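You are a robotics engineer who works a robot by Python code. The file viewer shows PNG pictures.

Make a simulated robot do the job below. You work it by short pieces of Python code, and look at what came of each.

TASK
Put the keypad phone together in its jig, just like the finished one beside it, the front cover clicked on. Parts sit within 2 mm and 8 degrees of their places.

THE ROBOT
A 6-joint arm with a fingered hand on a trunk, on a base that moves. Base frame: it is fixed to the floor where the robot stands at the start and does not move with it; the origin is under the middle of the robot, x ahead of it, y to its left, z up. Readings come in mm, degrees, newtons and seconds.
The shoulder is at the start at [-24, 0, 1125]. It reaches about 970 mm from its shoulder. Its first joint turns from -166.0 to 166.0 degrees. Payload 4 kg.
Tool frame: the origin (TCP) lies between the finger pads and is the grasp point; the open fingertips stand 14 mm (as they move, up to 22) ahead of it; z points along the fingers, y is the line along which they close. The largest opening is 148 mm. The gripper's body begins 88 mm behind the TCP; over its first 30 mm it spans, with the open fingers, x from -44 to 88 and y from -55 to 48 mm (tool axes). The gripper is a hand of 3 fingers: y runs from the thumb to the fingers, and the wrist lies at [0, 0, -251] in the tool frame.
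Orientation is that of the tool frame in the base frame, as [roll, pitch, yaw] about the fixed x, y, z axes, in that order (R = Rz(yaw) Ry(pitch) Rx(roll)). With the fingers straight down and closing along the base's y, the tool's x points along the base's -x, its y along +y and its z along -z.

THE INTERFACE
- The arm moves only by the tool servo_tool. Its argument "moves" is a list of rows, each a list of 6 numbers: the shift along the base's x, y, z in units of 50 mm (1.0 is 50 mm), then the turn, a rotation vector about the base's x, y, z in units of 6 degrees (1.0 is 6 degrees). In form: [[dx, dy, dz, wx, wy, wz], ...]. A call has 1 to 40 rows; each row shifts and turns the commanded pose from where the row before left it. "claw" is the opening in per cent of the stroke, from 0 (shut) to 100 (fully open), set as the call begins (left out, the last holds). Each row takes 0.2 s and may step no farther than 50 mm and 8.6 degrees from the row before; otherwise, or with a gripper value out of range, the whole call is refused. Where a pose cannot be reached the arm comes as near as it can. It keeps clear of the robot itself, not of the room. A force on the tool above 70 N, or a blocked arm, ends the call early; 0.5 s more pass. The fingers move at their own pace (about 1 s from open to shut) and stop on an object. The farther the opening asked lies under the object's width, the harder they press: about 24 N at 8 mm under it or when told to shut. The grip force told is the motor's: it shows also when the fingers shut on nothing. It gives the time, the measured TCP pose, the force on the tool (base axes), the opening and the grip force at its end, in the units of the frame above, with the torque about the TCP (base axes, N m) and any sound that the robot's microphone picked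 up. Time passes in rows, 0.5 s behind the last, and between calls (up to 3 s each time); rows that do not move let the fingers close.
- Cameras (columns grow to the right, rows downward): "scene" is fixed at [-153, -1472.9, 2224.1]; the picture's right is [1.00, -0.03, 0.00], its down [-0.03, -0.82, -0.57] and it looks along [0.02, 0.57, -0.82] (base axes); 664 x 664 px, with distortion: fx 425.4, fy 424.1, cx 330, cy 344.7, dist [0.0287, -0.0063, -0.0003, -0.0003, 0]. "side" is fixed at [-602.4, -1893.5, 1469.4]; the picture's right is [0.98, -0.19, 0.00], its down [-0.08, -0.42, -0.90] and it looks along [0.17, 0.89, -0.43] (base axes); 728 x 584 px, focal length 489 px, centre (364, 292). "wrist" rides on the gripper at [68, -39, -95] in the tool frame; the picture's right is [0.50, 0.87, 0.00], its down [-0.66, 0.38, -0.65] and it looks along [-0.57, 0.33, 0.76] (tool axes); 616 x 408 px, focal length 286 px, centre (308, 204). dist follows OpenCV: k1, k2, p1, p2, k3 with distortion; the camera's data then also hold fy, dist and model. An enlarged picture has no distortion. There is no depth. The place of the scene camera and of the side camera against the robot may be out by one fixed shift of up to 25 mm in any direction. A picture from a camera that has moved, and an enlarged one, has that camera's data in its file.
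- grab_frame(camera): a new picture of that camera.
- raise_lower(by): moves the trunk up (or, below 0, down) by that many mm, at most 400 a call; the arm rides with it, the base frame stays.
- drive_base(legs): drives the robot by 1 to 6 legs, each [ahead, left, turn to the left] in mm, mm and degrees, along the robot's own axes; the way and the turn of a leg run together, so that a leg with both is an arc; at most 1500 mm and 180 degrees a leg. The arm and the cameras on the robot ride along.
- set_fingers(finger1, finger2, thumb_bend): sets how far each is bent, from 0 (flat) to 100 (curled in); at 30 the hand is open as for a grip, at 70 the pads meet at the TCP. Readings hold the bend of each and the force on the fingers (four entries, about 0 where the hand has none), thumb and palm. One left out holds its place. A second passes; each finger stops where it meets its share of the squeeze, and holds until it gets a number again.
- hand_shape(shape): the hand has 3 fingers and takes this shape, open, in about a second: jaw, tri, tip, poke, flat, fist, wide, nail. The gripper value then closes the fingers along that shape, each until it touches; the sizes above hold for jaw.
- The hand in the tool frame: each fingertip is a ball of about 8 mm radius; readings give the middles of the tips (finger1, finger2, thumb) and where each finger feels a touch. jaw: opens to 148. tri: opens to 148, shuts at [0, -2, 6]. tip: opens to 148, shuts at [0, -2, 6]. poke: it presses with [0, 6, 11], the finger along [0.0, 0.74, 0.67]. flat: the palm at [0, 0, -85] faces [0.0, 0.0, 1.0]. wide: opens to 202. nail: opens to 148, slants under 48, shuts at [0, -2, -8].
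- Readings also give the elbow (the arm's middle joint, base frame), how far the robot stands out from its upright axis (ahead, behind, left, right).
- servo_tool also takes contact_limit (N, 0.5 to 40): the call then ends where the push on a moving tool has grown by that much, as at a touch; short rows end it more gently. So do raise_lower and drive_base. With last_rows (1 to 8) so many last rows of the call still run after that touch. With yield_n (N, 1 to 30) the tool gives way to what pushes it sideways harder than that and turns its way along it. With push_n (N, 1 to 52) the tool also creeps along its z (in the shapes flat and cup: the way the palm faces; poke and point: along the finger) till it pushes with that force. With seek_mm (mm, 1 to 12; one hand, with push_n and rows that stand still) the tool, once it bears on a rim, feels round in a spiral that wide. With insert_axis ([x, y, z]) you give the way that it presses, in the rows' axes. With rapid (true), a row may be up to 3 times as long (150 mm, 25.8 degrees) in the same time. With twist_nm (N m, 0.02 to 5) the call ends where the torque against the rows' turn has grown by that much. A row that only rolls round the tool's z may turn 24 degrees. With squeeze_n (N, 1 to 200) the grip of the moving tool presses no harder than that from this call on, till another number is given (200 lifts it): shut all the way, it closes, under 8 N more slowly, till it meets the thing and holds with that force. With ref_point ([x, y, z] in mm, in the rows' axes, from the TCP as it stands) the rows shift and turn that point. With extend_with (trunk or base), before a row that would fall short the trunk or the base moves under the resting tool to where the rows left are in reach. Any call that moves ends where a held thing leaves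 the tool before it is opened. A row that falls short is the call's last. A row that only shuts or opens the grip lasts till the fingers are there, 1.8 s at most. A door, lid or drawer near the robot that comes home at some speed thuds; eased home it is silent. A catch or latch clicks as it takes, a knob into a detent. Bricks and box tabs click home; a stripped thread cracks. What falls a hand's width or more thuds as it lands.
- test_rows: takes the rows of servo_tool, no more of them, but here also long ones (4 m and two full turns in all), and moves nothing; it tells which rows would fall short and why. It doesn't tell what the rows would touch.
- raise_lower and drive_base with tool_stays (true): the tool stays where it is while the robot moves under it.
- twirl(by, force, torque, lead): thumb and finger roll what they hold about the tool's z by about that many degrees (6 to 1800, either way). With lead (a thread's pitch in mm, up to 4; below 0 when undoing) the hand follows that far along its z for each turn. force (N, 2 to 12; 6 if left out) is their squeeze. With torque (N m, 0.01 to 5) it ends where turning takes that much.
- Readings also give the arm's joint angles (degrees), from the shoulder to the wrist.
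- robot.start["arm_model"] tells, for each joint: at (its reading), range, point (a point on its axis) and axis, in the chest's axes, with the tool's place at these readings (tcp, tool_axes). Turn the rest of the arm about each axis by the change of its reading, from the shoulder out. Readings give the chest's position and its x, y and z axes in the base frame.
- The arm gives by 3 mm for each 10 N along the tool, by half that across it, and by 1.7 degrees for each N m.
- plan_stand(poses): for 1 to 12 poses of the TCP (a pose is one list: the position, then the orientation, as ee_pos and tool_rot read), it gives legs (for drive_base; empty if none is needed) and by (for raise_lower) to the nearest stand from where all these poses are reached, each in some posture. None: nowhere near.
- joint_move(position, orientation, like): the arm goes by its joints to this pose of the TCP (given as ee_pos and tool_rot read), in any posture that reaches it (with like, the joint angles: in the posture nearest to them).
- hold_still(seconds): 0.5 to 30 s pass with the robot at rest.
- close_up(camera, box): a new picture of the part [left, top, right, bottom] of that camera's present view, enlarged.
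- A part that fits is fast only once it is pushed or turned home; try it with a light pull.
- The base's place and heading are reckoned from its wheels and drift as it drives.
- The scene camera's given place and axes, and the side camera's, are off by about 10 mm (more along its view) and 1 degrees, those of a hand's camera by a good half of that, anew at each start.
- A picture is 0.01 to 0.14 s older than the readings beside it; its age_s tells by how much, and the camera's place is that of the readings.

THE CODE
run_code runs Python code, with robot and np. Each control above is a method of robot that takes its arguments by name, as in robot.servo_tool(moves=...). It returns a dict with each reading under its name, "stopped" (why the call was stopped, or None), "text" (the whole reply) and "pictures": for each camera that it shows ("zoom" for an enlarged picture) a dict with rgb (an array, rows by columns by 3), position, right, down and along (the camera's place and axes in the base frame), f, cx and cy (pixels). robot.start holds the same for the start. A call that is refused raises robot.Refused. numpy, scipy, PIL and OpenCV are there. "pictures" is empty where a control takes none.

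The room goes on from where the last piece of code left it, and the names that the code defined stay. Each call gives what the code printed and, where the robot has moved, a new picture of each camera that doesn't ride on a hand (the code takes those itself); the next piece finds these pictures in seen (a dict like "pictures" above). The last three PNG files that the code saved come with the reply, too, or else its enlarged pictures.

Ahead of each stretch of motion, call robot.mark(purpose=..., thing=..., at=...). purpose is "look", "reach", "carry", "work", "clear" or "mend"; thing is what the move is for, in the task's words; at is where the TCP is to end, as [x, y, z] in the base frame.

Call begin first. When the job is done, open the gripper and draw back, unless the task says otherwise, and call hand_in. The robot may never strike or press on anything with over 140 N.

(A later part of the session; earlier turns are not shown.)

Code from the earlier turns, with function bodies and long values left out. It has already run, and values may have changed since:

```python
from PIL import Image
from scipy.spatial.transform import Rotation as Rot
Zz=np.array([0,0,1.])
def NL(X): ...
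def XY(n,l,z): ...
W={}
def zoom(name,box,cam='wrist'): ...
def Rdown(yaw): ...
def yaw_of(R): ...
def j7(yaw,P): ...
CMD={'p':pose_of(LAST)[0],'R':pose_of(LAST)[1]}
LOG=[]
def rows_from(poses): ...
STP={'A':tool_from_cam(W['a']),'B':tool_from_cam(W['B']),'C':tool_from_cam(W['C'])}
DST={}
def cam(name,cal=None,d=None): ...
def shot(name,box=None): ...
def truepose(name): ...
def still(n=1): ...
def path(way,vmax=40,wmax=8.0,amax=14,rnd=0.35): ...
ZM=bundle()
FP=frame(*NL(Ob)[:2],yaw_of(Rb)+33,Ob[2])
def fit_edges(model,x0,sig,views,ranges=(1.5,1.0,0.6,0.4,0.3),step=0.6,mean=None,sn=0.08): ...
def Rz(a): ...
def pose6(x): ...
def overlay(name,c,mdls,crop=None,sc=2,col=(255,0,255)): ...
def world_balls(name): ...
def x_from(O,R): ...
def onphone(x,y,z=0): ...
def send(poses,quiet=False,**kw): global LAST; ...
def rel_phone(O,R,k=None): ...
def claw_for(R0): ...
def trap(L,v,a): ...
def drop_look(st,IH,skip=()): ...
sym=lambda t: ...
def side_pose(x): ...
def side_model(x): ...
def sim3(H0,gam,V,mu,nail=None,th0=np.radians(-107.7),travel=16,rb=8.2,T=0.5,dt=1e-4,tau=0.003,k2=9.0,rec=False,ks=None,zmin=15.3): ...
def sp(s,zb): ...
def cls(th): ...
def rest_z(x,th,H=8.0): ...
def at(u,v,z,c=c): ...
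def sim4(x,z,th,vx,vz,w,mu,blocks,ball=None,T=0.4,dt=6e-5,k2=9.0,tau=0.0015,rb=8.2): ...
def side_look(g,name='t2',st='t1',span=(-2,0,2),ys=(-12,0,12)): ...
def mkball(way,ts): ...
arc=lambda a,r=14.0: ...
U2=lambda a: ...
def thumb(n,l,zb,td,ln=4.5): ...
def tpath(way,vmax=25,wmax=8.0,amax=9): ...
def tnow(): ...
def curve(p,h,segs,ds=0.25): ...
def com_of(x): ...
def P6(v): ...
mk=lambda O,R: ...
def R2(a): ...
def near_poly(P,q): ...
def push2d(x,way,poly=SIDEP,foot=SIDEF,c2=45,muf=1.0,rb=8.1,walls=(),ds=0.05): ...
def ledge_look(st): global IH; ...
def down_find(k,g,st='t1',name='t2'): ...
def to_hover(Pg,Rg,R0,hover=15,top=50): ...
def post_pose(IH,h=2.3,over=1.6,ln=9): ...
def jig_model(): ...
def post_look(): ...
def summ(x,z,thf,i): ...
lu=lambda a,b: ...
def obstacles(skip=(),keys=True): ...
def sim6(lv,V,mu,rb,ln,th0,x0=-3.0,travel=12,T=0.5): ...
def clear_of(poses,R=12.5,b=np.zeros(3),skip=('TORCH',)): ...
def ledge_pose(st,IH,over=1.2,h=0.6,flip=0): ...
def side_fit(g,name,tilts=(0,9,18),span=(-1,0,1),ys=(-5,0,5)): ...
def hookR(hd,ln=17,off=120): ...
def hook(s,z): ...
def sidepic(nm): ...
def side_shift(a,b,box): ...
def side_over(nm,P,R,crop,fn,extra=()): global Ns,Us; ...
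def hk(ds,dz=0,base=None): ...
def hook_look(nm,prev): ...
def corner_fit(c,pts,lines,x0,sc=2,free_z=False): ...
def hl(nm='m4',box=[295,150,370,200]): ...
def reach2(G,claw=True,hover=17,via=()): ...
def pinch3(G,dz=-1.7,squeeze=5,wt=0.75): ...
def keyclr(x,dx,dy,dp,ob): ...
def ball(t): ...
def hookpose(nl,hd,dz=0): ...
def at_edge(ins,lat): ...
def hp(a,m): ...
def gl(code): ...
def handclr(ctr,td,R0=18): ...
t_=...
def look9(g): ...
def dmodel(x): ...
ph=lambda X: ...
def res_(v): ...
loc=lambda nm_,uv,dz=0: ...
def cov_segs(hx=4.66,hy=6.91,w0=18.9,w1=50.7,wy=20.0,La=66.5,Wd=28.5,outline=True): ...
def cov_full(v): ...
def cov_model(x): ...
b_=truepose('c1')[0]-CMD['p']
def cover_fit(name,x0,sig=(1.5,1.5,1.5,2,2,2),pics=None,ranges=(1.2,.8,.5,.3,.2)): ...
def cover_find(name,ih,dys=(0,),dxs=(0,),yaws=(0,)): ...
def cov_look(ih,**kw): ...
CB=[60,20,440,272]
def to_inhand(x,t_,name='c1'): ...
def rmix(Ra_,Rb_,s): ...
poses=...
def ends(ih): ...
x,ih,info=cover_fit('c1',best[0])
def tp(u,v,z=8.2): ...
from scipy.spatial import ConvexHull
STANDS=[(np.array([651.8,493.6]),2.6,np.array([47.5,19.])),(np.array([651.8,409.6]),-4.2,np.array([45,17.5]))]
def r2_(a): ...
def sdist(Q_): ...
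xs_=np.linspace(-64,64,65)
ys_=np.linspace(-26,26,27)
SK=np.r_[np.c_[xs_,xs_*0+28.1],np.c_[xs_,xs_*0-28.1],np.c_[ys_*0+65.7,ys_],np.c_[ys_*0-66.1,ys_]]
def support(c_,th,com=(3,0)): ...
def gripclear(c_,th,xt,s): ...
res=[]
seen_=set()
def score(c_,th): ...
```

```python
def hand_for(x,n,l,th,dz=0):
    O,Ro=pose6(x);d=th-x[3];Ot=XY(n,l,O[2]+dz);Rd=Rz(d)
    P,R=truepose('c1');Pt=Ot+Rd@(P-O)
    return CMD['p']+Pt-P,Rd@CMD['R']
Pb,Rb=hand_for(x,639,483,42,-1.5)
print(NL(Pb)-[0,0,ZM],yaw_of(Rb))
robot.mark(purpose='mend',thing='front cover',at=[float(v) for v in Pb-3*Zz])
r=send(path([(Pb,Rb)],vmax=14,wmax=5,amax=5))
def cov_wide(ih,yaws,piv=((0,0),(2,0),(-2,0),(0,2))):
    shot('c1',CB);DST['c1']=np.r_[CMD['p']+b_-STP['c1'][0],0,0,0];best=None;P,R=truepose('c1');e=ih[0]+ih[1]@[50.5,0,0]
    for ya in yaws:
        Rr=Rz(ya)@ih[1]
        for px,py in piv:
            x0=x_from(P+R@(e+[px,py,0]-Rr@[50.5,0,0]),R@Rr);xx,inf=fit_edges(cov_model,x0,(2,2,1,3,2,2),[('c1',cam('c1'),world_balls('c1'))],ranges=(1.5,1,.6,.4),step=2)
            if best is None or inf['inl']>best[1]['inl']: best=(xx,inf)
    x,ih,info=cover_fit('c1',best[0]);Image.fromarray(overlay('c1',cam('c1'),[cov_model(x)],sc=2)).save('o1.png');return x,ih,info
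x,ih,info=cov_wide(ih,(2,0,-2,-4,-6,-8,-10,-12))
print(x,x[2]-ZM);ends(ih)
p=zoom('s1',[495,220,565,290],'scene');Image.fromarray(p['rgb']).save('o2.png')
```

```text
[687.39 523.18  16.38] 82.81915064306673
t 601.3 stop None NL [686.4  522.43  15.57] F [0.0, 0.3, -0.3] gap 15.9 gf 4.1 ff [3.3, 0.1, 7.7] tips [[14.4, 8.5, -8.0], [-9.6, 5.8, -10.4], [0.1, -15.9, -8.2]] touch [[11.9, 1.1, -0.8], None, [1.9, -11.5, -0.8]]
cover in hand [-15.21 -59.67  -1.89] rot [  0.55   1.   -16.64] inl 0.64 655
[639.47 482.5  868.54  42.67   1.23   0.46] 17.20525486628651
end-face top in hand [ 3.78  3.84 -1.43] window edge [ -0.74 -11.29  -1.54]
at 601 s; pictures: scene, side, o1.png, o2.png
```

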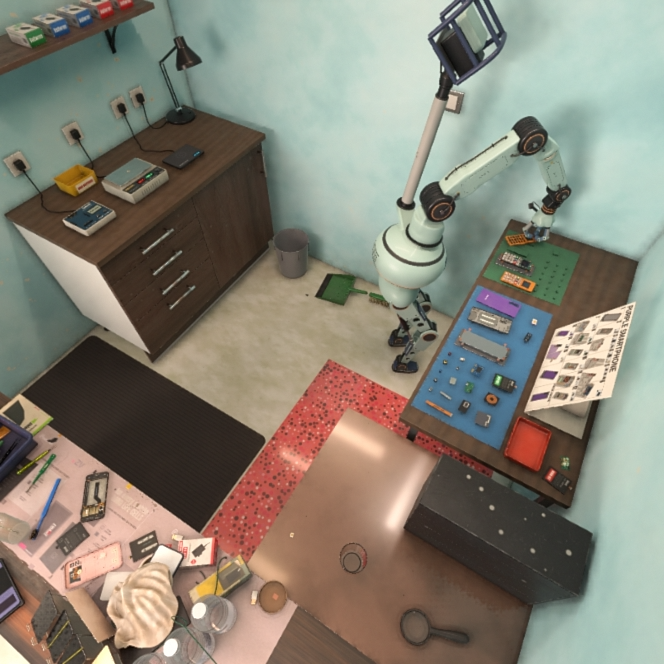

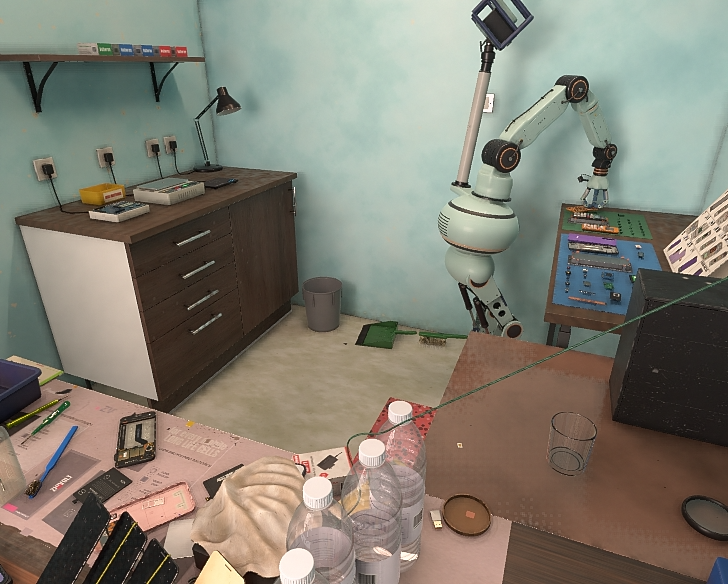

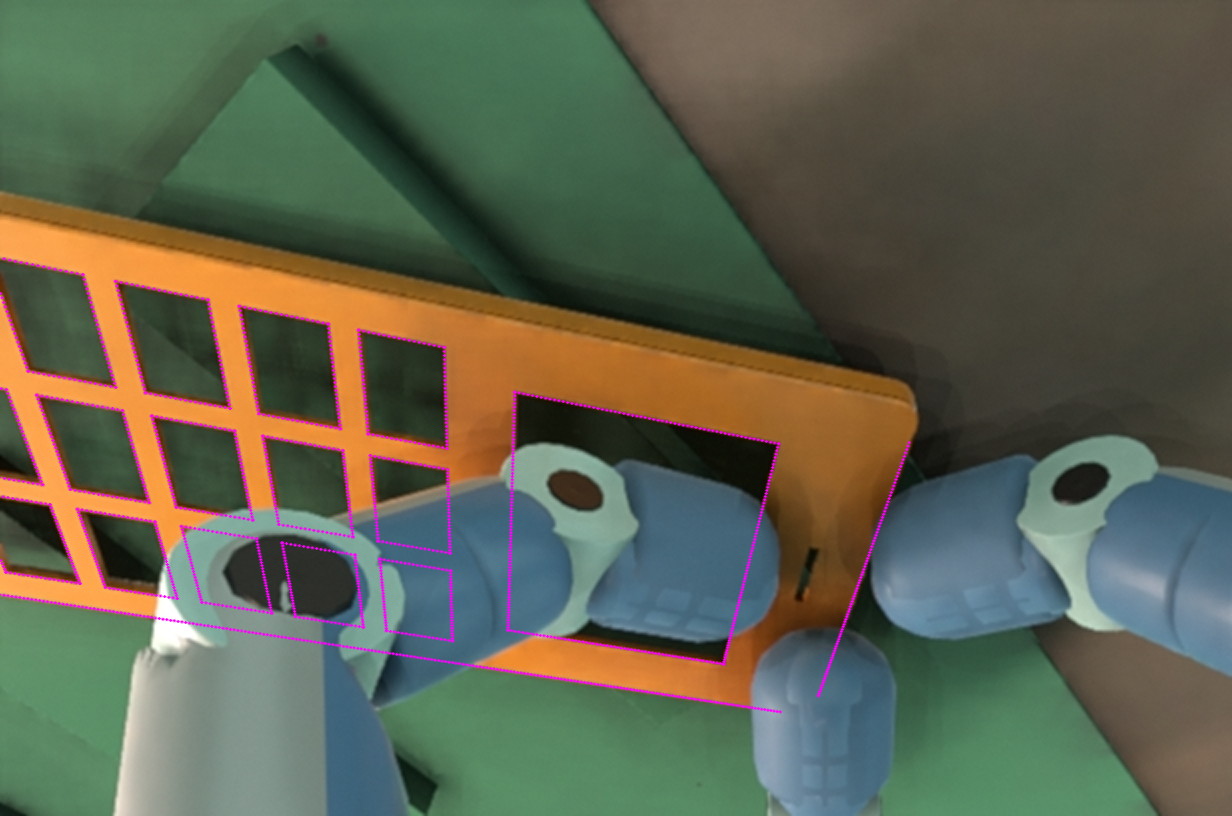

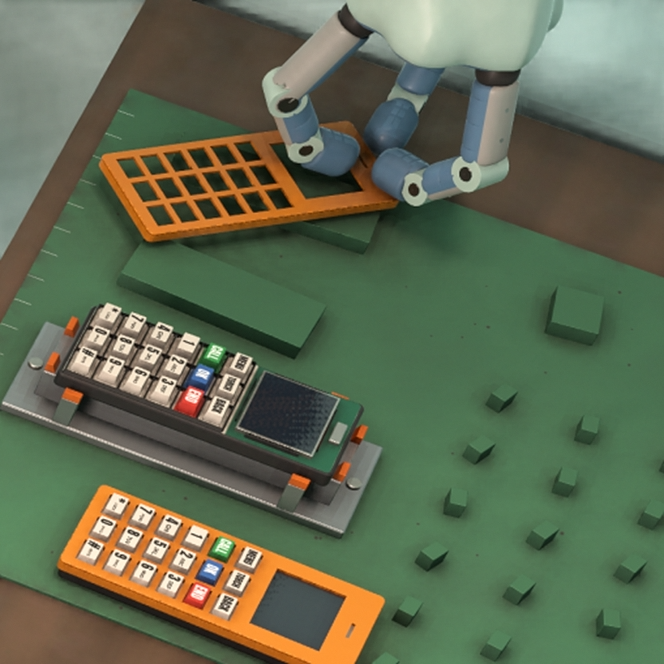

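```python
P0=CMD['p'].copy()
r=send([(P0-Zz*z,CMD['R']) for z in (1.4,2.7,3.4)])
r=send(still(2),claw=claw_for(22))
def cov_wide2(ih,yaws,shifts):
    shot('c1',CB);DST['c1']=np.r_[CMD['p']+b_-STP['c1'][0],0,0,0];best=None;P,R=truepose('c1');e=ih[0]+ih[1]@[50.5,0,0]
    for ya in yaws:
        Rr=Rz(ya)@ih[1]
        for s_ in shifts:
            x0=x_from(P+R@(e+s_-Rr@[50.5,0,0]),R@Rr);xx,inf=fit_edges(cov_model,x0,(2,2,1,3,2,2),[('c1',cam('c1'),world_balls('c1'))],ranges=(1.5,1,.6,.4),step=2)
            if best is None or inf['inl']>best[1]['inl']: best=(xx,inf)
    x,ih,info=cover_fit('c1',best[0]);Image.fromarray(overlay('c1',cam('c1'),[cov_model(x)],sc=2)).save('o1.png');return x,ih,info
x,ih,info=cov_wide2(ih,(2,0,-2),[np.array([0,d,0]) for d in (2,0,-2,-4,-6,-8,-10)])
print(x,x[2]-ZM);ends(ih)
```

```text
t 602.3 stop None NL [688.01 522.52  12.97] F [0.7, 0.6, 0.3] gap 15.9 gf 4.6 ff [3.4, 0.1, 7.9] tips [[14.4, 8.5, -8.0], [-9.6, 5.8, -10.4], [0.1, -15.9, -8.2]] touch [[12.0, 0.9, -1.0], None, [2.3, -11.9, -1.6]]
t 603.8 stop None NL [687.11 523.72  12.17] F [-0.01, 0.06, 0.61] gap 27.7 gf 0.0 ff [0.0, 2.1, 0.0] tips [[18.7, 10.9, -7.8], [-18.2, 11.4, -9.1], [-0.4, -22.0, -8.2]] touch [None, [-14.6, 6.0, -0.5], None]
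cover in hand [-17.22 -61.53  -0.92] rot [ -0.04   0.09 -19.7 ] inl 0.66 619
[638.56 480.01 864.11  45.57   0.25  -0.06] 12.783812925311281
end-face top in hand [ 5.13  0.89 -0.99] window edge [ -0.2  -13.99  -0.97]
at 604 s; pictures: scene, side, o1.png
```

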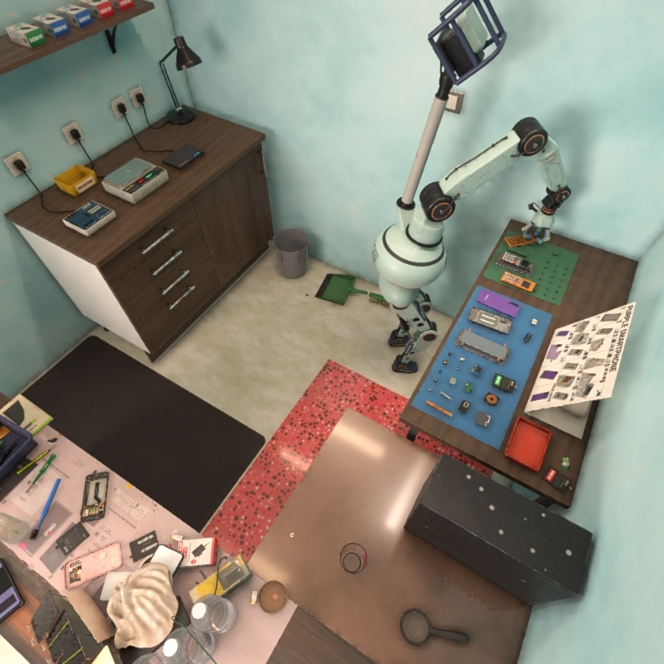

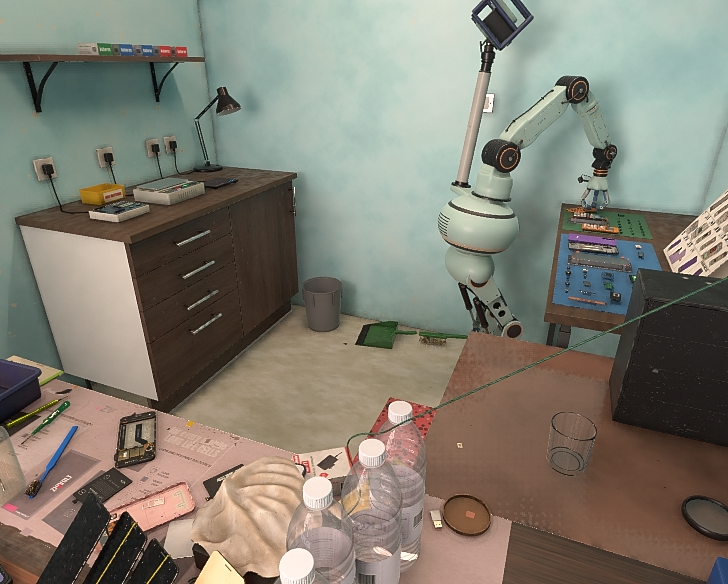

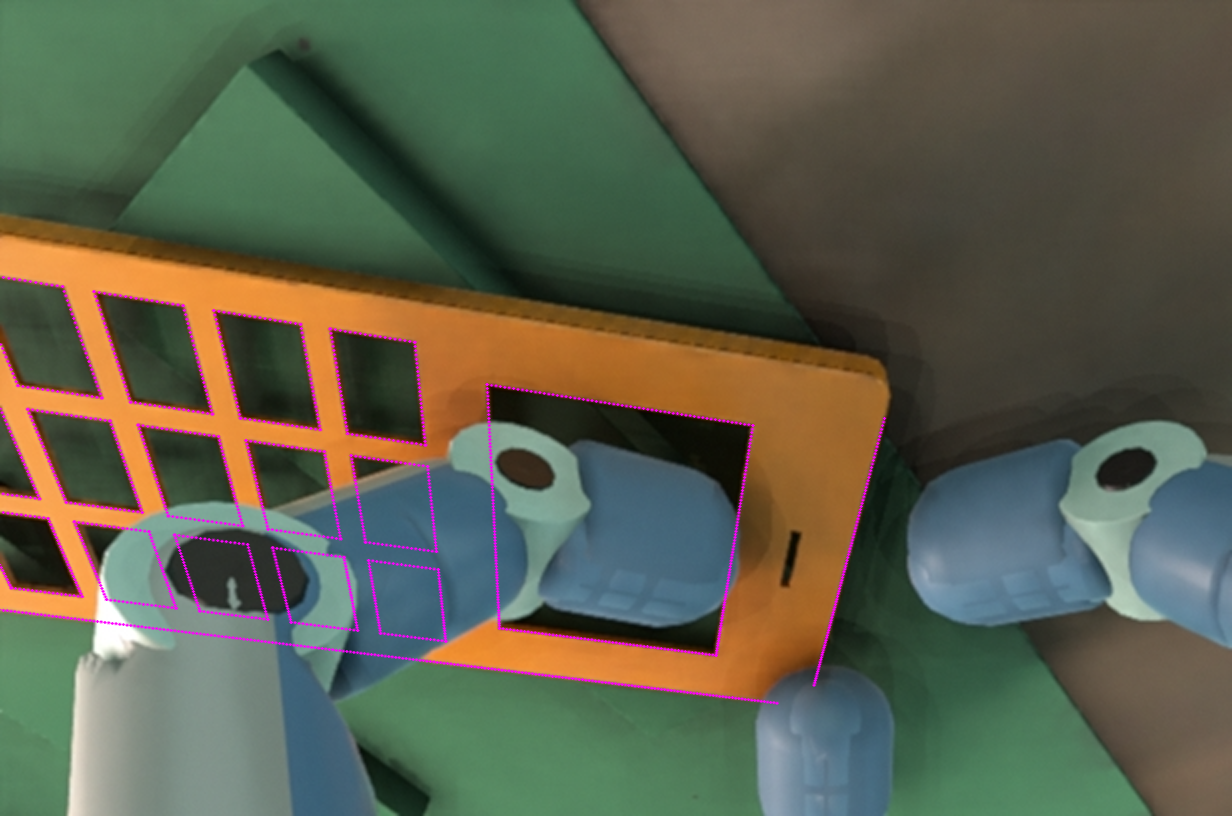

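```python
print([(xt,round(gripclear(x[:2],x[3],xt,-1),1)) for xt in (-6,-3,0,3,6)],support(x[:2],x[3]))
XR=x.copy()
O,Ro=pose6(x);P,R=truepose('c1');off=CMD['p']-P
Rg=Rdown(yaw_of(CMD['R'])+((x[3]+270+237-yaw_of(R)+180)%360-180))
print('yaw',yaw_of(Rg),Rg.T@Ro)
Pg=O-Rg@np.array([0,-12.5,2.6])+off
print(NL(Pg)-[0,0,ZM], j7(Pg,yaw_of(Rg)) if True else 0)
robot.mark(purpose='reach',thing='front cover',at=[float(v) for v in Pg])
P0=CMD['p'].copy()
poses=path([(P0+Zz*14,CMD['R']),(Pg+Zz*26,Rg)],vmax=28,amax=8)
t_=robot.test_rows(moves=rows_from(poses));print(t_['text'][:400])
```

```text
[(-6, np.float64(4.6)), (-3, np.float64(6.7)), (0, np.float64(6.8)), (3, np.float64(4.6)), (6, np.float64(2.4))] 25.632801731723987
yaw -167.47657806897408 [[-1.  0.  0.]
 [ 0.  1. -0.]
 [-0. -0. -1.]]
Traceback (most recent call last):
  File "code459", line 7, in <module>
    print(NL(Pg)-[0,0,ZM], j7(Pg,yaw_of(Rg)) if True else 0)
                           ~~^^^^^^^^^^^^^^^
  File "code11", line 10, in j7
    a=np.degrees(np.arctan2(P[1]-SH[1],P[0]-SH[0])); return 88.6+a-unwrap_yaw(yaw,P)
                            ~^^^
IndexError: invalid index to scalar variable.
at 604 s; pictures: none, as the robot has not moved
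```

```python
Pg=O-Rg@np.array([-1.0,-12.5,2.6])+off
print(NL(Pg)-[0,0,ZM])
P0=CMD['p'].copy()
poses=path([(P0+Zz*14,CMD['R']),(Pg+Zz*26,Rg)],vmax=28,amax=8)
print(len(poses));print([(tuple((NL(p)-[0,0,ZM]).round(0)),round(yaw_of(R))) for p,R in poses])
t_=robot.test_rows(moves=rows_from(poses));print(t_['text'][:400])
```

```text
[629.92 488.88  16.51]
18
[((np.float64(687.0), np.float64(523.0), np.float64(18.0)), 83), ((np.float64(687.0), np.float64(523.0), np.float64(27.0)), 84), ((np.float64(684.0), np.float64(521.0), np.float64(28.0)), 90), ((np.float64(680.0), np.float64(519.0), np.float64(29.0)), 98), ((np.float64(676.0), np.float64(516.0), np.float64(30.0)), 105), ((np.float64(672.0), np.float64(514.0), np.float64(31.0)), 113), ((np.float64(668.0), np.float64(511.0), np.float64(32.0)), 121), ((np.float64(664.0), np.float64(509.0), np.float64(33.0)), 128), ((np.float64(660.0), np.float64(507.0), np.float64(35.0)), 136), ((np.float64(656.0), np.float64(504.0), np.float64(36.0)), 144), ((np.float64(651.0), np.float64(502.0), np.float64(37.0)), 151), ((np.float64(647.0), np.float64(499.0), np.float64(38.0)), 159), ((np.float64(643.0), np.float64(497.0), np.float64(39.0)), 167), ((np.float64(639.0), np.float64(495.0), np.float64(40.0)), 174), ((np.float64(635.0), np.float64(492.0), np.float64(41.0)), -178), ((np.float64(632.0), np.float64(490.0), np.float64(42.0)), -172), ((np.float64(631.0), np.float64(489.0), np.float64(42.0)), -169), ((np.float64(630.0), np.float64(489.0), np.float64(43.0)), -167)]
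every row is in reach
fingertips at the last pose, as now bent (base frame): [[773.0, 71.0, 902.0], [809.0, 79.0, 902.0], [799.0, 43.0, 901.0]]
at 604 s; pictures: scene, side
```

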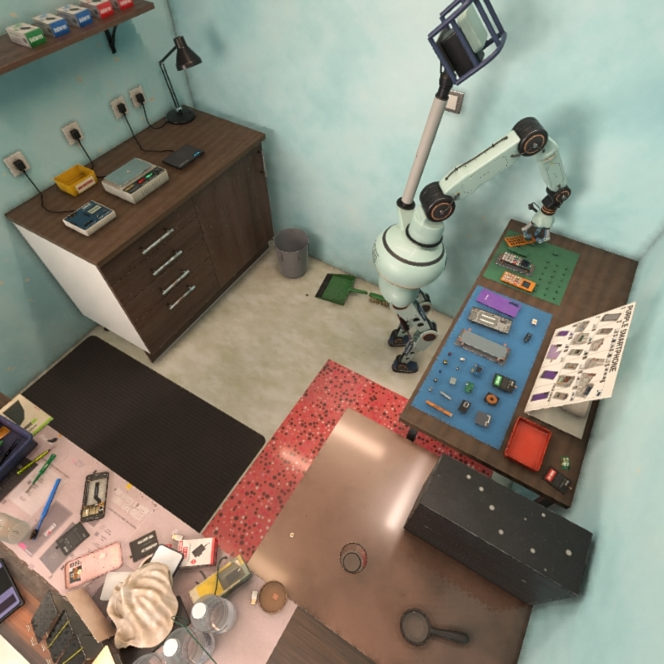

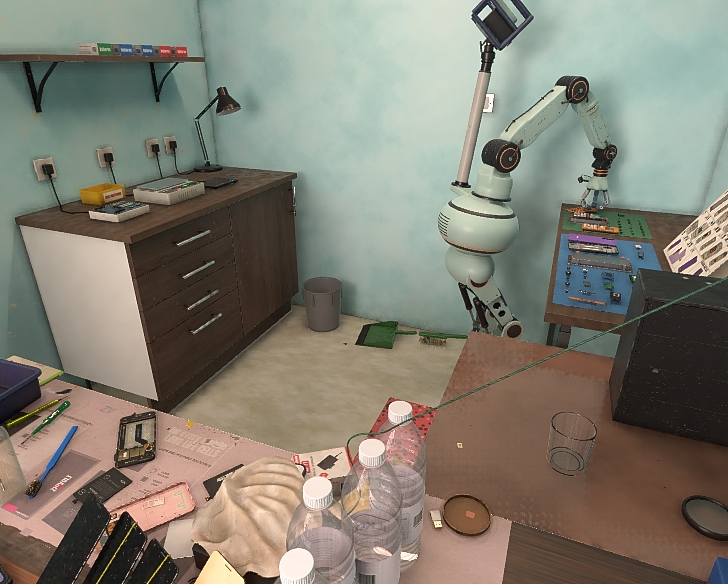

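```python
robot.mark(purpose='reach',thing='front cover',at=[float(v) for v in Pg])
r=send(poses)
LAST=robot.hand_shape(shape='jaw')
r=send([(Pg+Zz*z,Rg) for z in (25,23.5,22,20.5,19)],claw=claw_for(57))
CB2=[110,30,510,295]
shot('c1',[0,0,616,408]);DST['c1']=np.r_[CMD['p']+b_-STP['c1'][0],0,0,0]
IHS=np.array([[-1,0,0],[0,1,0],[0,0,-1.]])
def cov_side(ih,box,shifts=((0,0,0),),yaws=(0,),pics=None):
    shot('c1',box);DST['c1']=np.r_[CMD['p']+b_-STP['c1'][0],0,0,0];best=None;P,R=truepose('c1')
    for ya in yaws:
        for s_ in shifts:
            x0=x_from(P+R@(ih[0]+s_),R@Rz(ya)@ih[1]);xx,inf=fit_edges(cov_model,x0,(2,2,1.5,3,2,2),[('c1',cam('c1'),world_balls('c1'))],ranges=(1.5,1,.6,.4),step=2)
            if best is None or inf['inl']>best[1]['inl']: best=(xx,inf)
    x,info=fit_edges(cov_model,best[0],(1.5,1.5,1.5,2,2,2),[('c1',cam('c1'),world_balls('c1'))],ranges=(.6,.4,.3,.2),step=.8)
    O,Ro=pose6(x);ih=(R.T@(O-P),R.T@Ro)
    print('cover in hand',ih[0].round(2),'rot',Rot.from_matrix(ih[1]@IHS.T).as_rotvec(degrees=True).round(2),'inl',info['inl'],info['n'])
    Image.fromarray(overlay('c1',cam('c1'),[cov_model(x)],sc=2)).save('o1.png');return x,ih,info
x,ih,info=cov_side((np.array([-1,-12.5,21.6]),IHS),[40,20,576,375],[np.array([a,b,0]) for a in (-2,0,2) for b in (-2,0,2)])
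print(x)
```

```text
t 607.8 stop None NL [629.57 487.66  42.57] F [0.5, 0.1, -0.1] gap 27.7 gf 0.0 ff [0.1, 0.1, 0.0] tips [[18.7, 10.9, -7.8], [-19.0, 10.9, -8.1], [-0.4, -22.0, -8.2]] touch None
t 610.2 stop None NL [629.88 488.46  34.57] F [-0.2, 0.1, 0.3] gap 96.6 gf 0.0 ff [0.0, 0.0, 0.0] tips [[47.3, 26.5, 5.7], [-46.9, 26.8, 6.3], [-0.2, -58.3, 5.7]] touch None
cover in hand [ -0.79 -13.18  21.59] rot [ 0.53 -0.21  0.18] inl 0.62 1351
[638.85 479.48 864.07  45.64  -0.29  -0.14]
at 610 s; pictures: scene, side, o1.png
```

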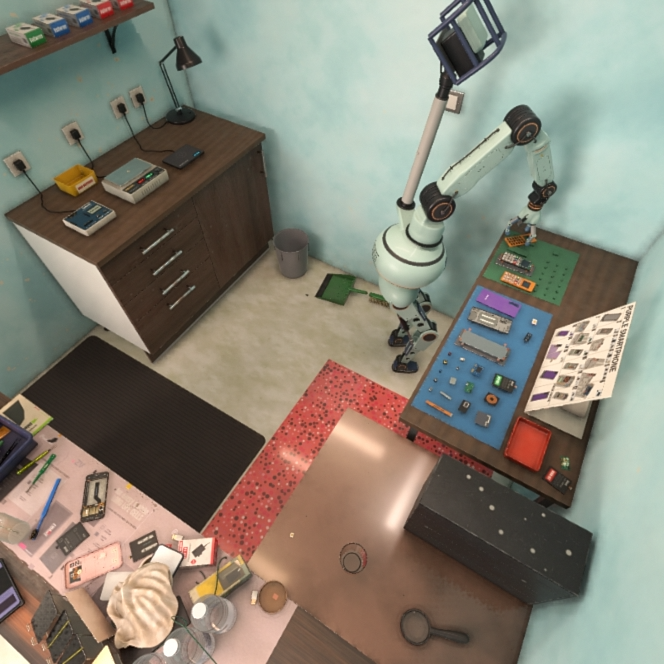

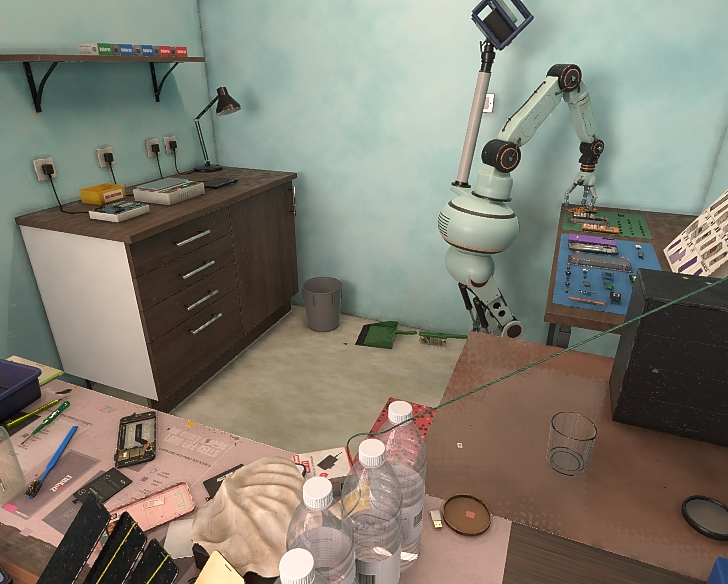

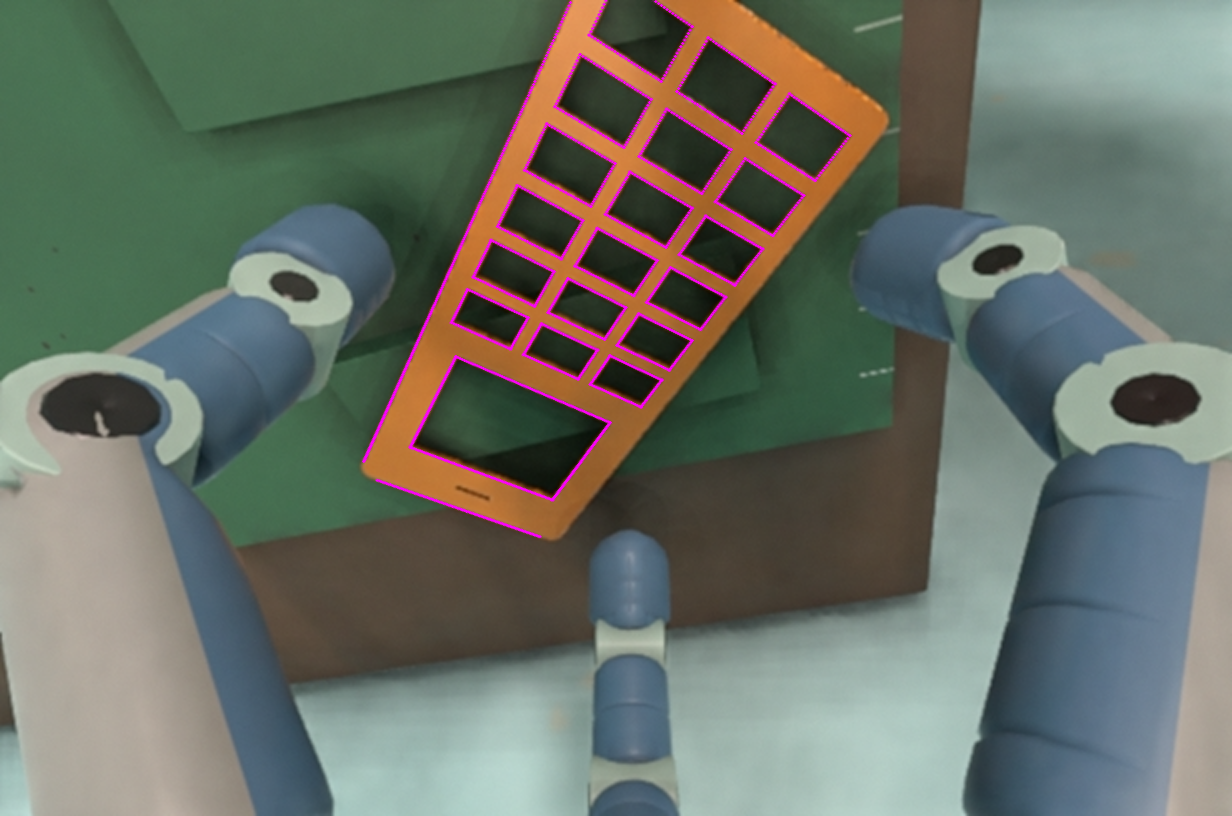

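```python
Pg2=CMD['p']+Rg@np.array([0,1.5,19.0])
P0=CMD['p'].copy()
r=send([(P0+(Pg2-P0)*[1,1,0]*min(1,2.5*s)+(Pg2-P0)*[0,0,1]*s,Rg) for s in trap(19,6,2.5)])
CB2=[130,0,490,240]
x,ih,info=cov_side((np.array([-.8,-14.7,2.6]),IHS),[60,0,540,320],[np.array([a,b,0]) for a in (-1.5,0,1.5) for b in (-1.5,0,1.5)])
print(x)
```

```text
t 611.7 stop None NL [628.56 489.39  16.67] F [0.6, -0.7, 0.1] gap 97.5 gf 0.0 ff [0.1, 0.0, 0.1] tips [[49.4, 27.8, 6.2], [-49.7, 27.8, 6.0], [-0.2, -56.9, 6.3]] touch None
cover in hand [ -1.36 -14.04   2.8 ] rot [ 0.38 -0.17  0.15] inl 0.74 1250
[638.86 480.29 863.84  45.59  -0.08  -0.01]
at 612 s; pictures: scene, side, o1.png
```

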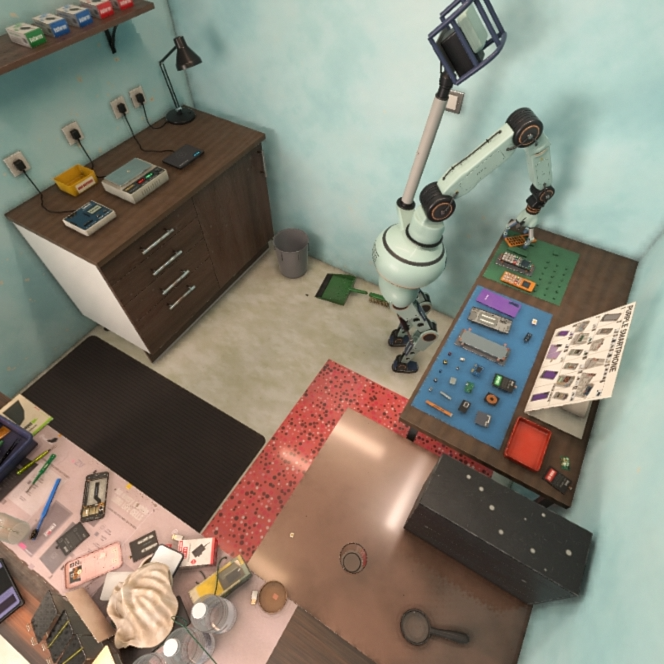

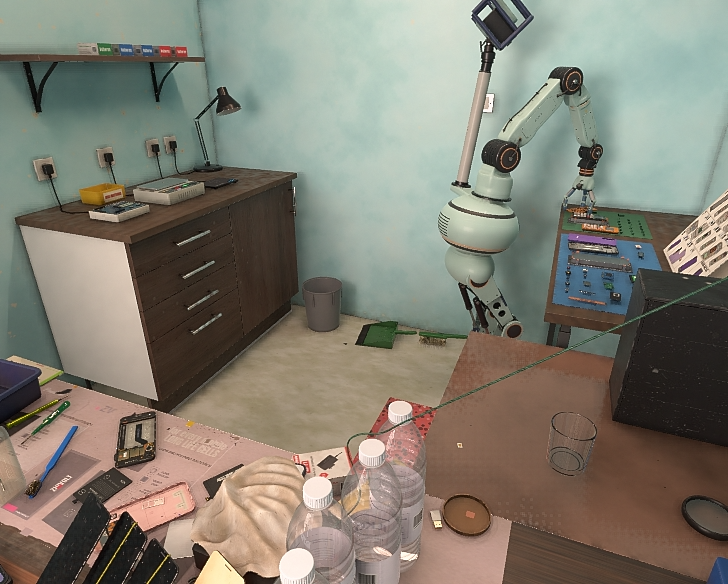

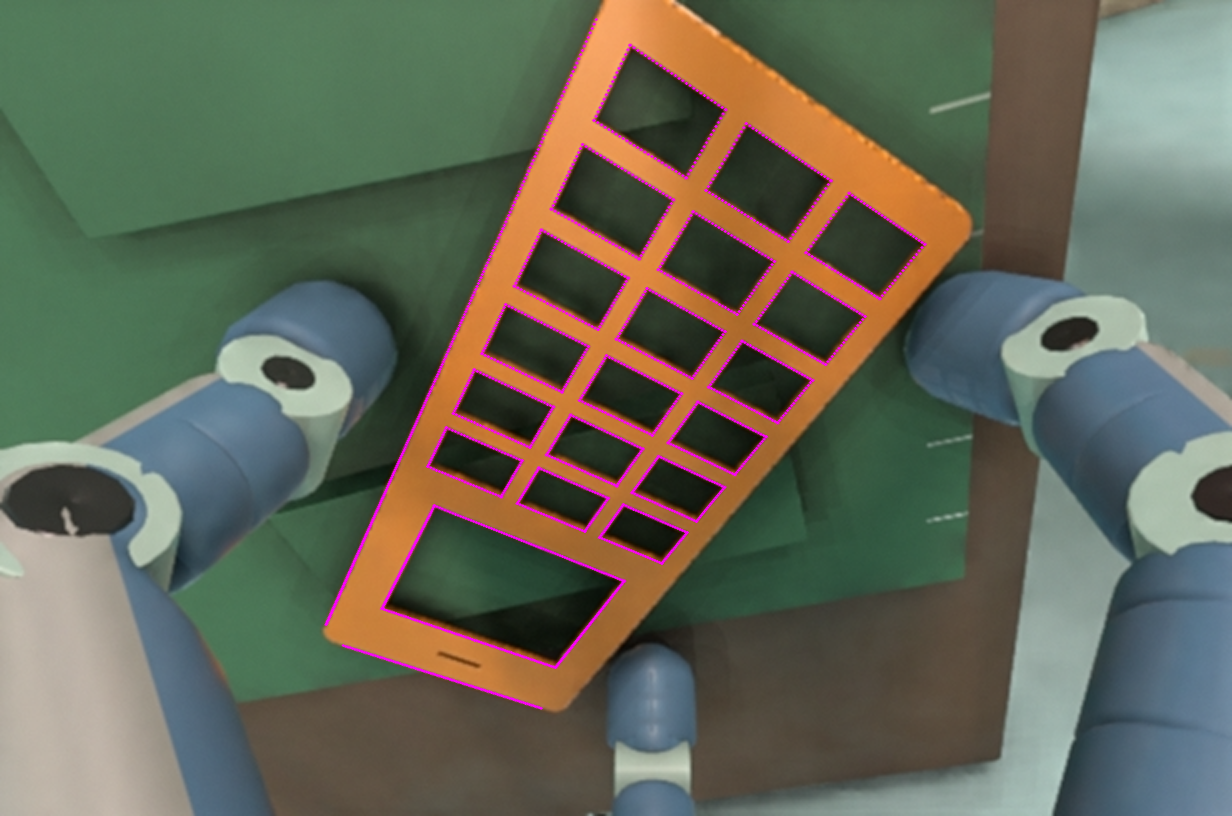

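```python
r=send(still(2),claw=0,squeeze_n=4)
if r['gripper_force']<3: r=send(still(2))
x,ih,info=cov_side(ih,[100,0,500,300],[np.array([a,b,0]) for a in (-1.5,0,1.5) for b in (-3,-1.5,0,1.5)],yaws=(-1.5,0,1.5))
print(x)
```

```text
t 613.4 stop None NL [628.56 489.39  16.67] F [-0.11, -0.09, -0.14] gap 72.2 gf 4.2 ff [1.2, 1.1, 2.4] tips [[34.8, 21.4, 4.7], [-35.0, 20.3, 5.8], [-0.8, -47.4, 5.7]] touch [[34.5, 15.9, 5.3], [-35.2, 17.8, 6.4], [0.0, -40.6, 6.2]]
cover in hand [ -0.8  -12.1    2.16] rot [ 0.25 -0.08 -1.21] inl 0.73 1210
[637.08 481.24 864.49  46.95   0.05   0.07]
at 613 s; pictures: scene, side, o1.png
```

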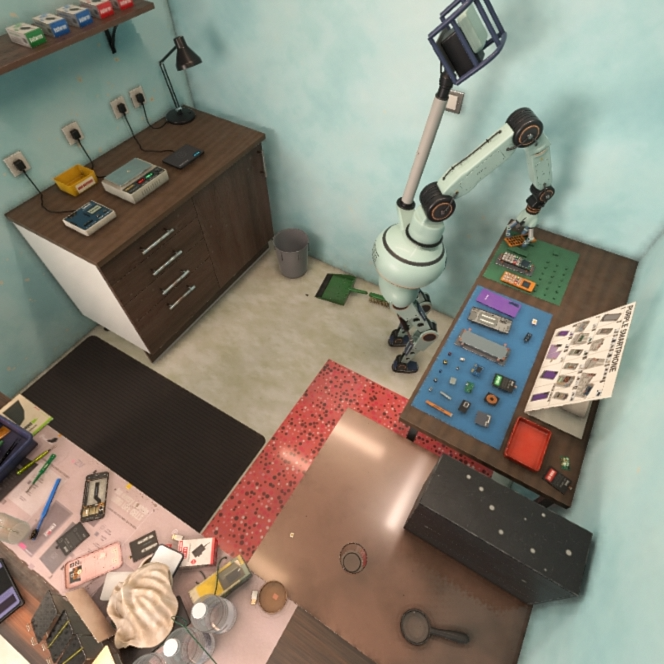

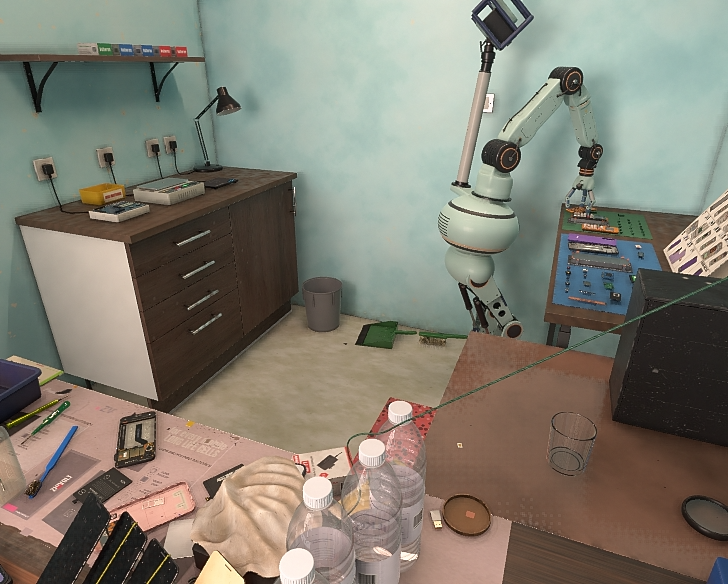

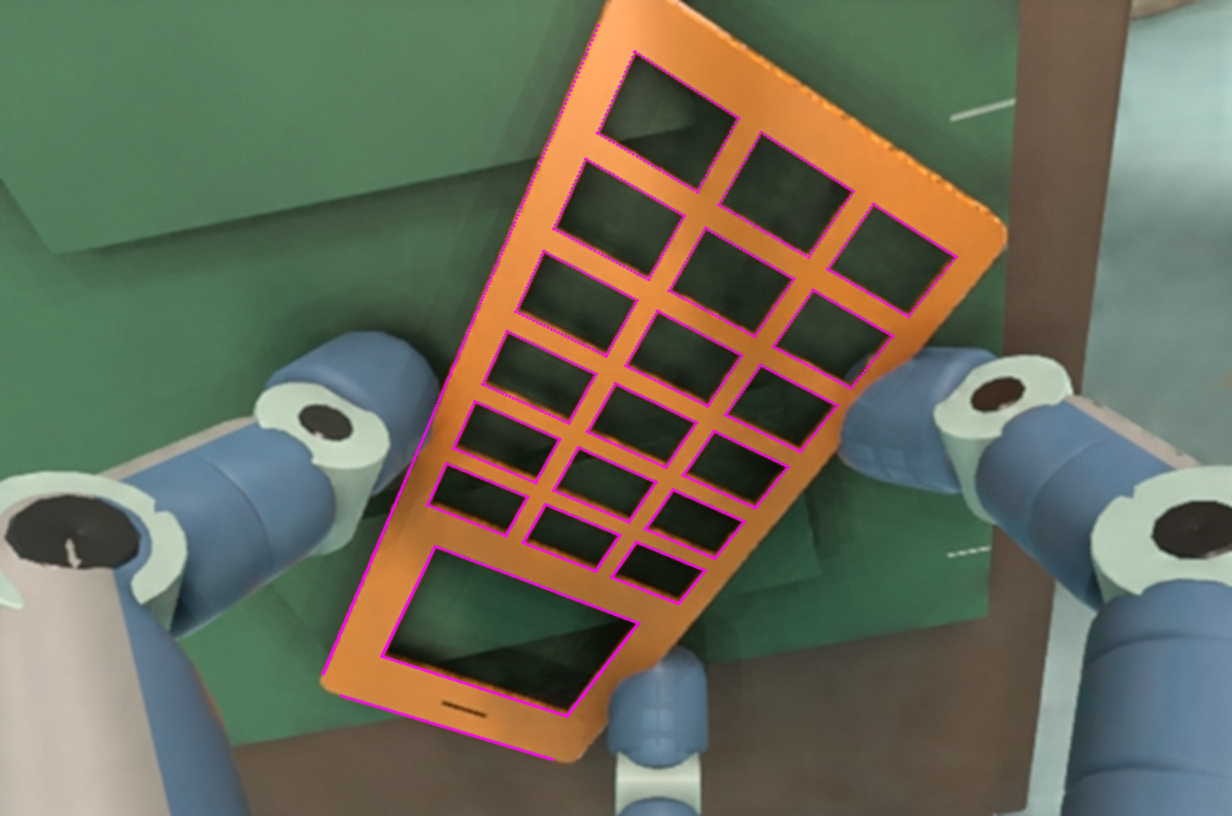

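```python
robot.mark(purpose='carry',thing='front cover',at=[float(v) for v in onphone(-1,12,6)[0]])
P0=CMD['p'].copy()
r=send([(P0+Zz*z,Rg) for z in (1.5,4,7,9)])
x,ih,info=cov_side(ih,[100,0,500,300],[np.array([0,b,0]) for b in (-1.5,0,1.5)],yaws=(-1,0,1))
print(x)
```

```text
t 614.7 stop None NL [629.29 489.75  24.87] F [0.7, 0.5, -0.2] gap 69.3 gf 4.0 ff [2.3, 2.4, 4.5] tips [[34.4, 20.2, 5.4], [-33.7, 21.5, 6.5], [-0.1, -46.2, 5.9]] touch [[34.0, 16.3, 5.4], [-34.0, 17.9, 6.7], [-0.4, -39.8, 6.0]]
cover in hand [ -0.89 -11.21   2.5 ] rot [ 0.03 -0.1  -0.59] inl 0.7 1175
[636.51 481.94 873.15  46.35   0.28  -0.05]
at 615 s; pictures: scene, side, o1.png
```

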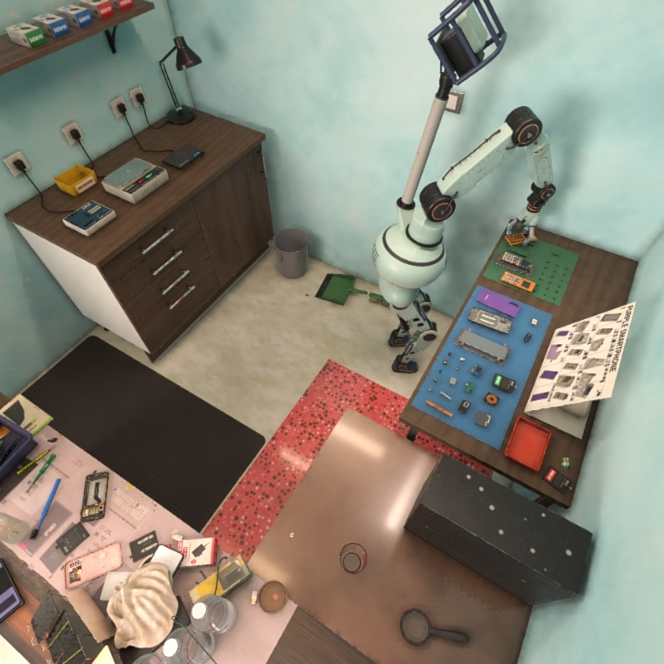

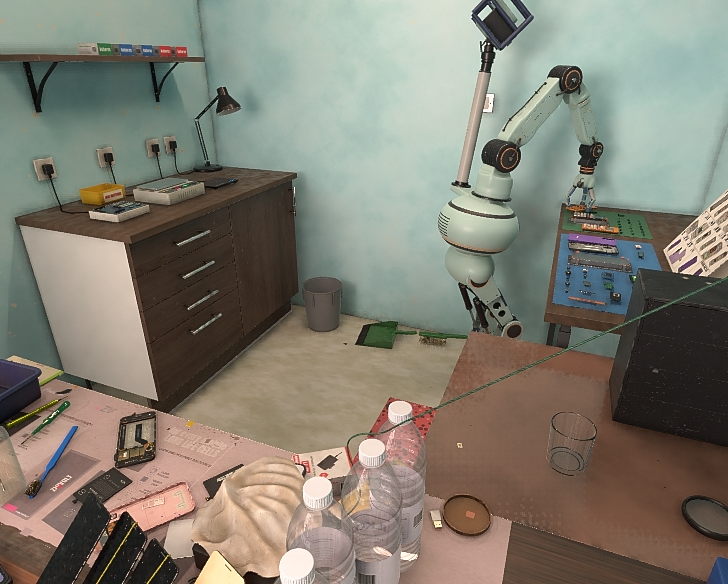

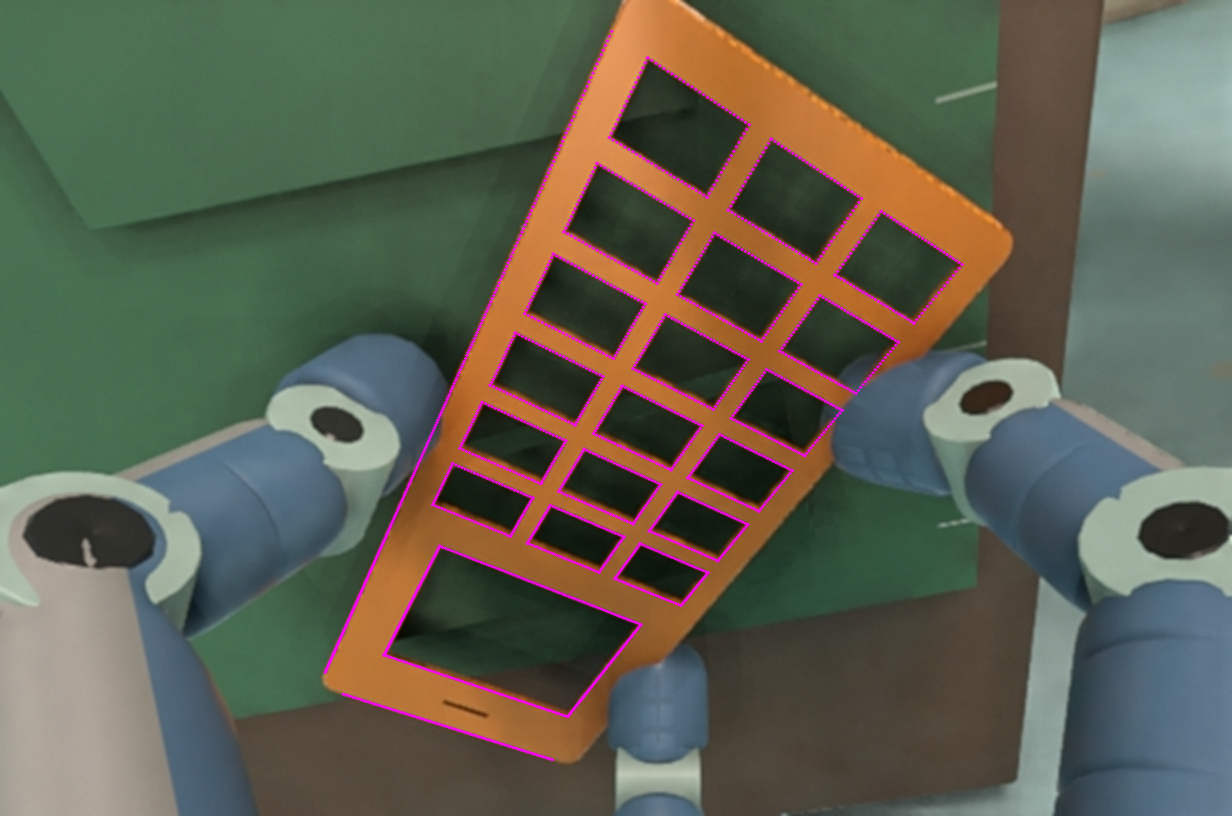

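```python
def hand_at(ih,dx,dy,dz,dyaw=0,bias=np.array([-1,-.3,-1.3])):
    Ot,Rt_=onphone(dx,dy,dz);Rc=Rz(dyaw)@Rt_
    Rh=Rc@ih[1].T;Rh=Rdown(yaw_of(Rh));return Ot-Rh@ih[0]-bias,Rh
Pt,Rt_=hand_at(ih,0,0.15,16.5)
P0=CMD['p'].copy()
Pm=P0+(Pt-P0)*0.25;Pm[2]=Pt[2]+13
Pq=Pt+Zz*11
poses=path([(Pm,rmix(Rg,Rt_,.3)),(Pq,Rt_),(Pt,Rt_)],vmax=26,amax=7,rnd=0.2)
for p,R in poses:
    th_=p+R@np.array([0,-46,6.]);print(rel_phone(th_,FP[1])[:3].round(1),rel_phone(p+R@ih[0],R@ih[1]).round(1))
print(robot.test_rows(moves=rows_from(poses))['text'][:200])
```

```text
[ -4.9 139.6  -5.6] [-28.7 164.9  -2.1   0.   -0.1  45.4]
[ -4.6 130.    1.4] [-27.2 156.4   4.9   0.   -0.1  42.6]
[ -4.3 114.6  12.9] [-24.8 142.7  16.4  -0.   -0.1  38.1]
[-4.  92.  26.2] [-21.2 122.3  29.8  -0.   -0.1  31.7]
[-3.  65.1 26.8] [-16.6  97.1  30.3  -0.   -0.1  25.1]
[-2.2 38.6 26.4] [-12.1  71.9  29.9  -0.   -0.1  18.6]
[-1.5 12.7 26. ] [-7.6 46.9 29.5 -0.  -0.1 12.1]
[ -1.  -11.9  25.7] [-3.3 22.8 29.2 -0.  -0.1  5.8]
[ -0.7 -29.3  25.4] [-0.1  5.5 28.9 -0.  -0.1  1.2]
[ -0.6 -33.8  18.4] [ 0.7  0.9 21.9 -0.  -0.1 -0. ]
[ -0.6 -33.8  14.3] [ 0.7  0.9 17.8 -0.  -0.1 -0. ]
every row is in reach
fingertips at the last pose, as now bent (base frame): [[719.0, -56.0, 893.0], [776.0, -93.0, 893.0], [710.0, -130.0, 893.0]]
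at 615 s; pictures: scene, side
```

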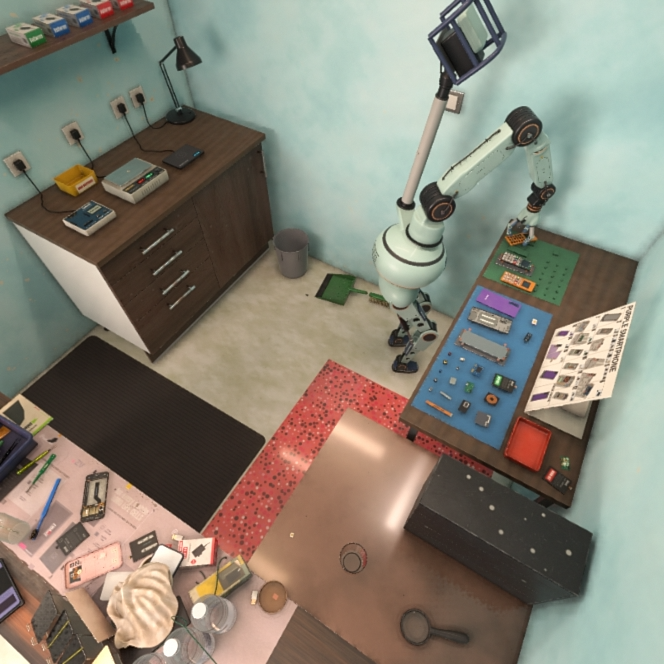

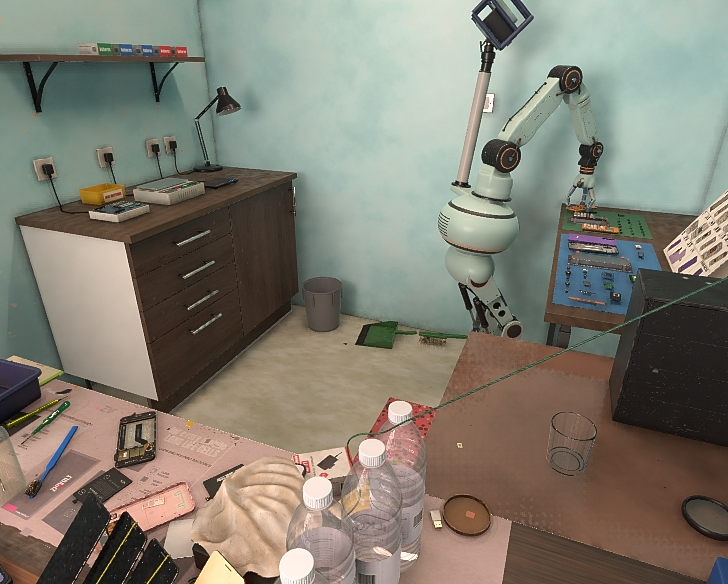

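```python
robot.mark(purpose='carry',thing='front cover',at=[float(v) for v in Pt-12*Zz])
r=send(poses)
CB3=[130,0,470,280]
x,ih,info=cov_side(ih,CB3,[np.array([0,b,0]) for b in (-1.5,0,1.5)],yaws=(-1,0,1))
print(rel_phone(*pose6(x)).round(2))
im=W['c1']['rgb'];Image.fromarray(im).resize((im.shape[1]*2,im.shape[0]*2),Image.LANCZOS).save('o2.png')
p=zoom('s1',[570,190,625,232],'side');Image.fromarray(p['rgb']).save('o3.png')
```

```text
t 617.3 stop None NL [666.94 325.09  47.07] F [-0.1, -0.5, -0.2] gap 69.4 gf 3.5 ff [2.5, 2.8, 5.1] tips [[34.0, 20.3, 5.5], [-33.9, 20.0, 5.5], [-0.1, -46.2, 5.9]] touch [[33.9, 17.6, 5.2], [-33.4, 16.7, 5.3], [-0.5, -39.3, 5.7]]
cover in hand [ -0.85 -11.69   2.25] rot [-0.38  0.03 -0.53] inl 0.81 1268
[-0.32 -0.36 16.96  0.19  0.32  0.17]
at 617 s; pictures: scene, side, o1.png, o2.png, o3.png
```

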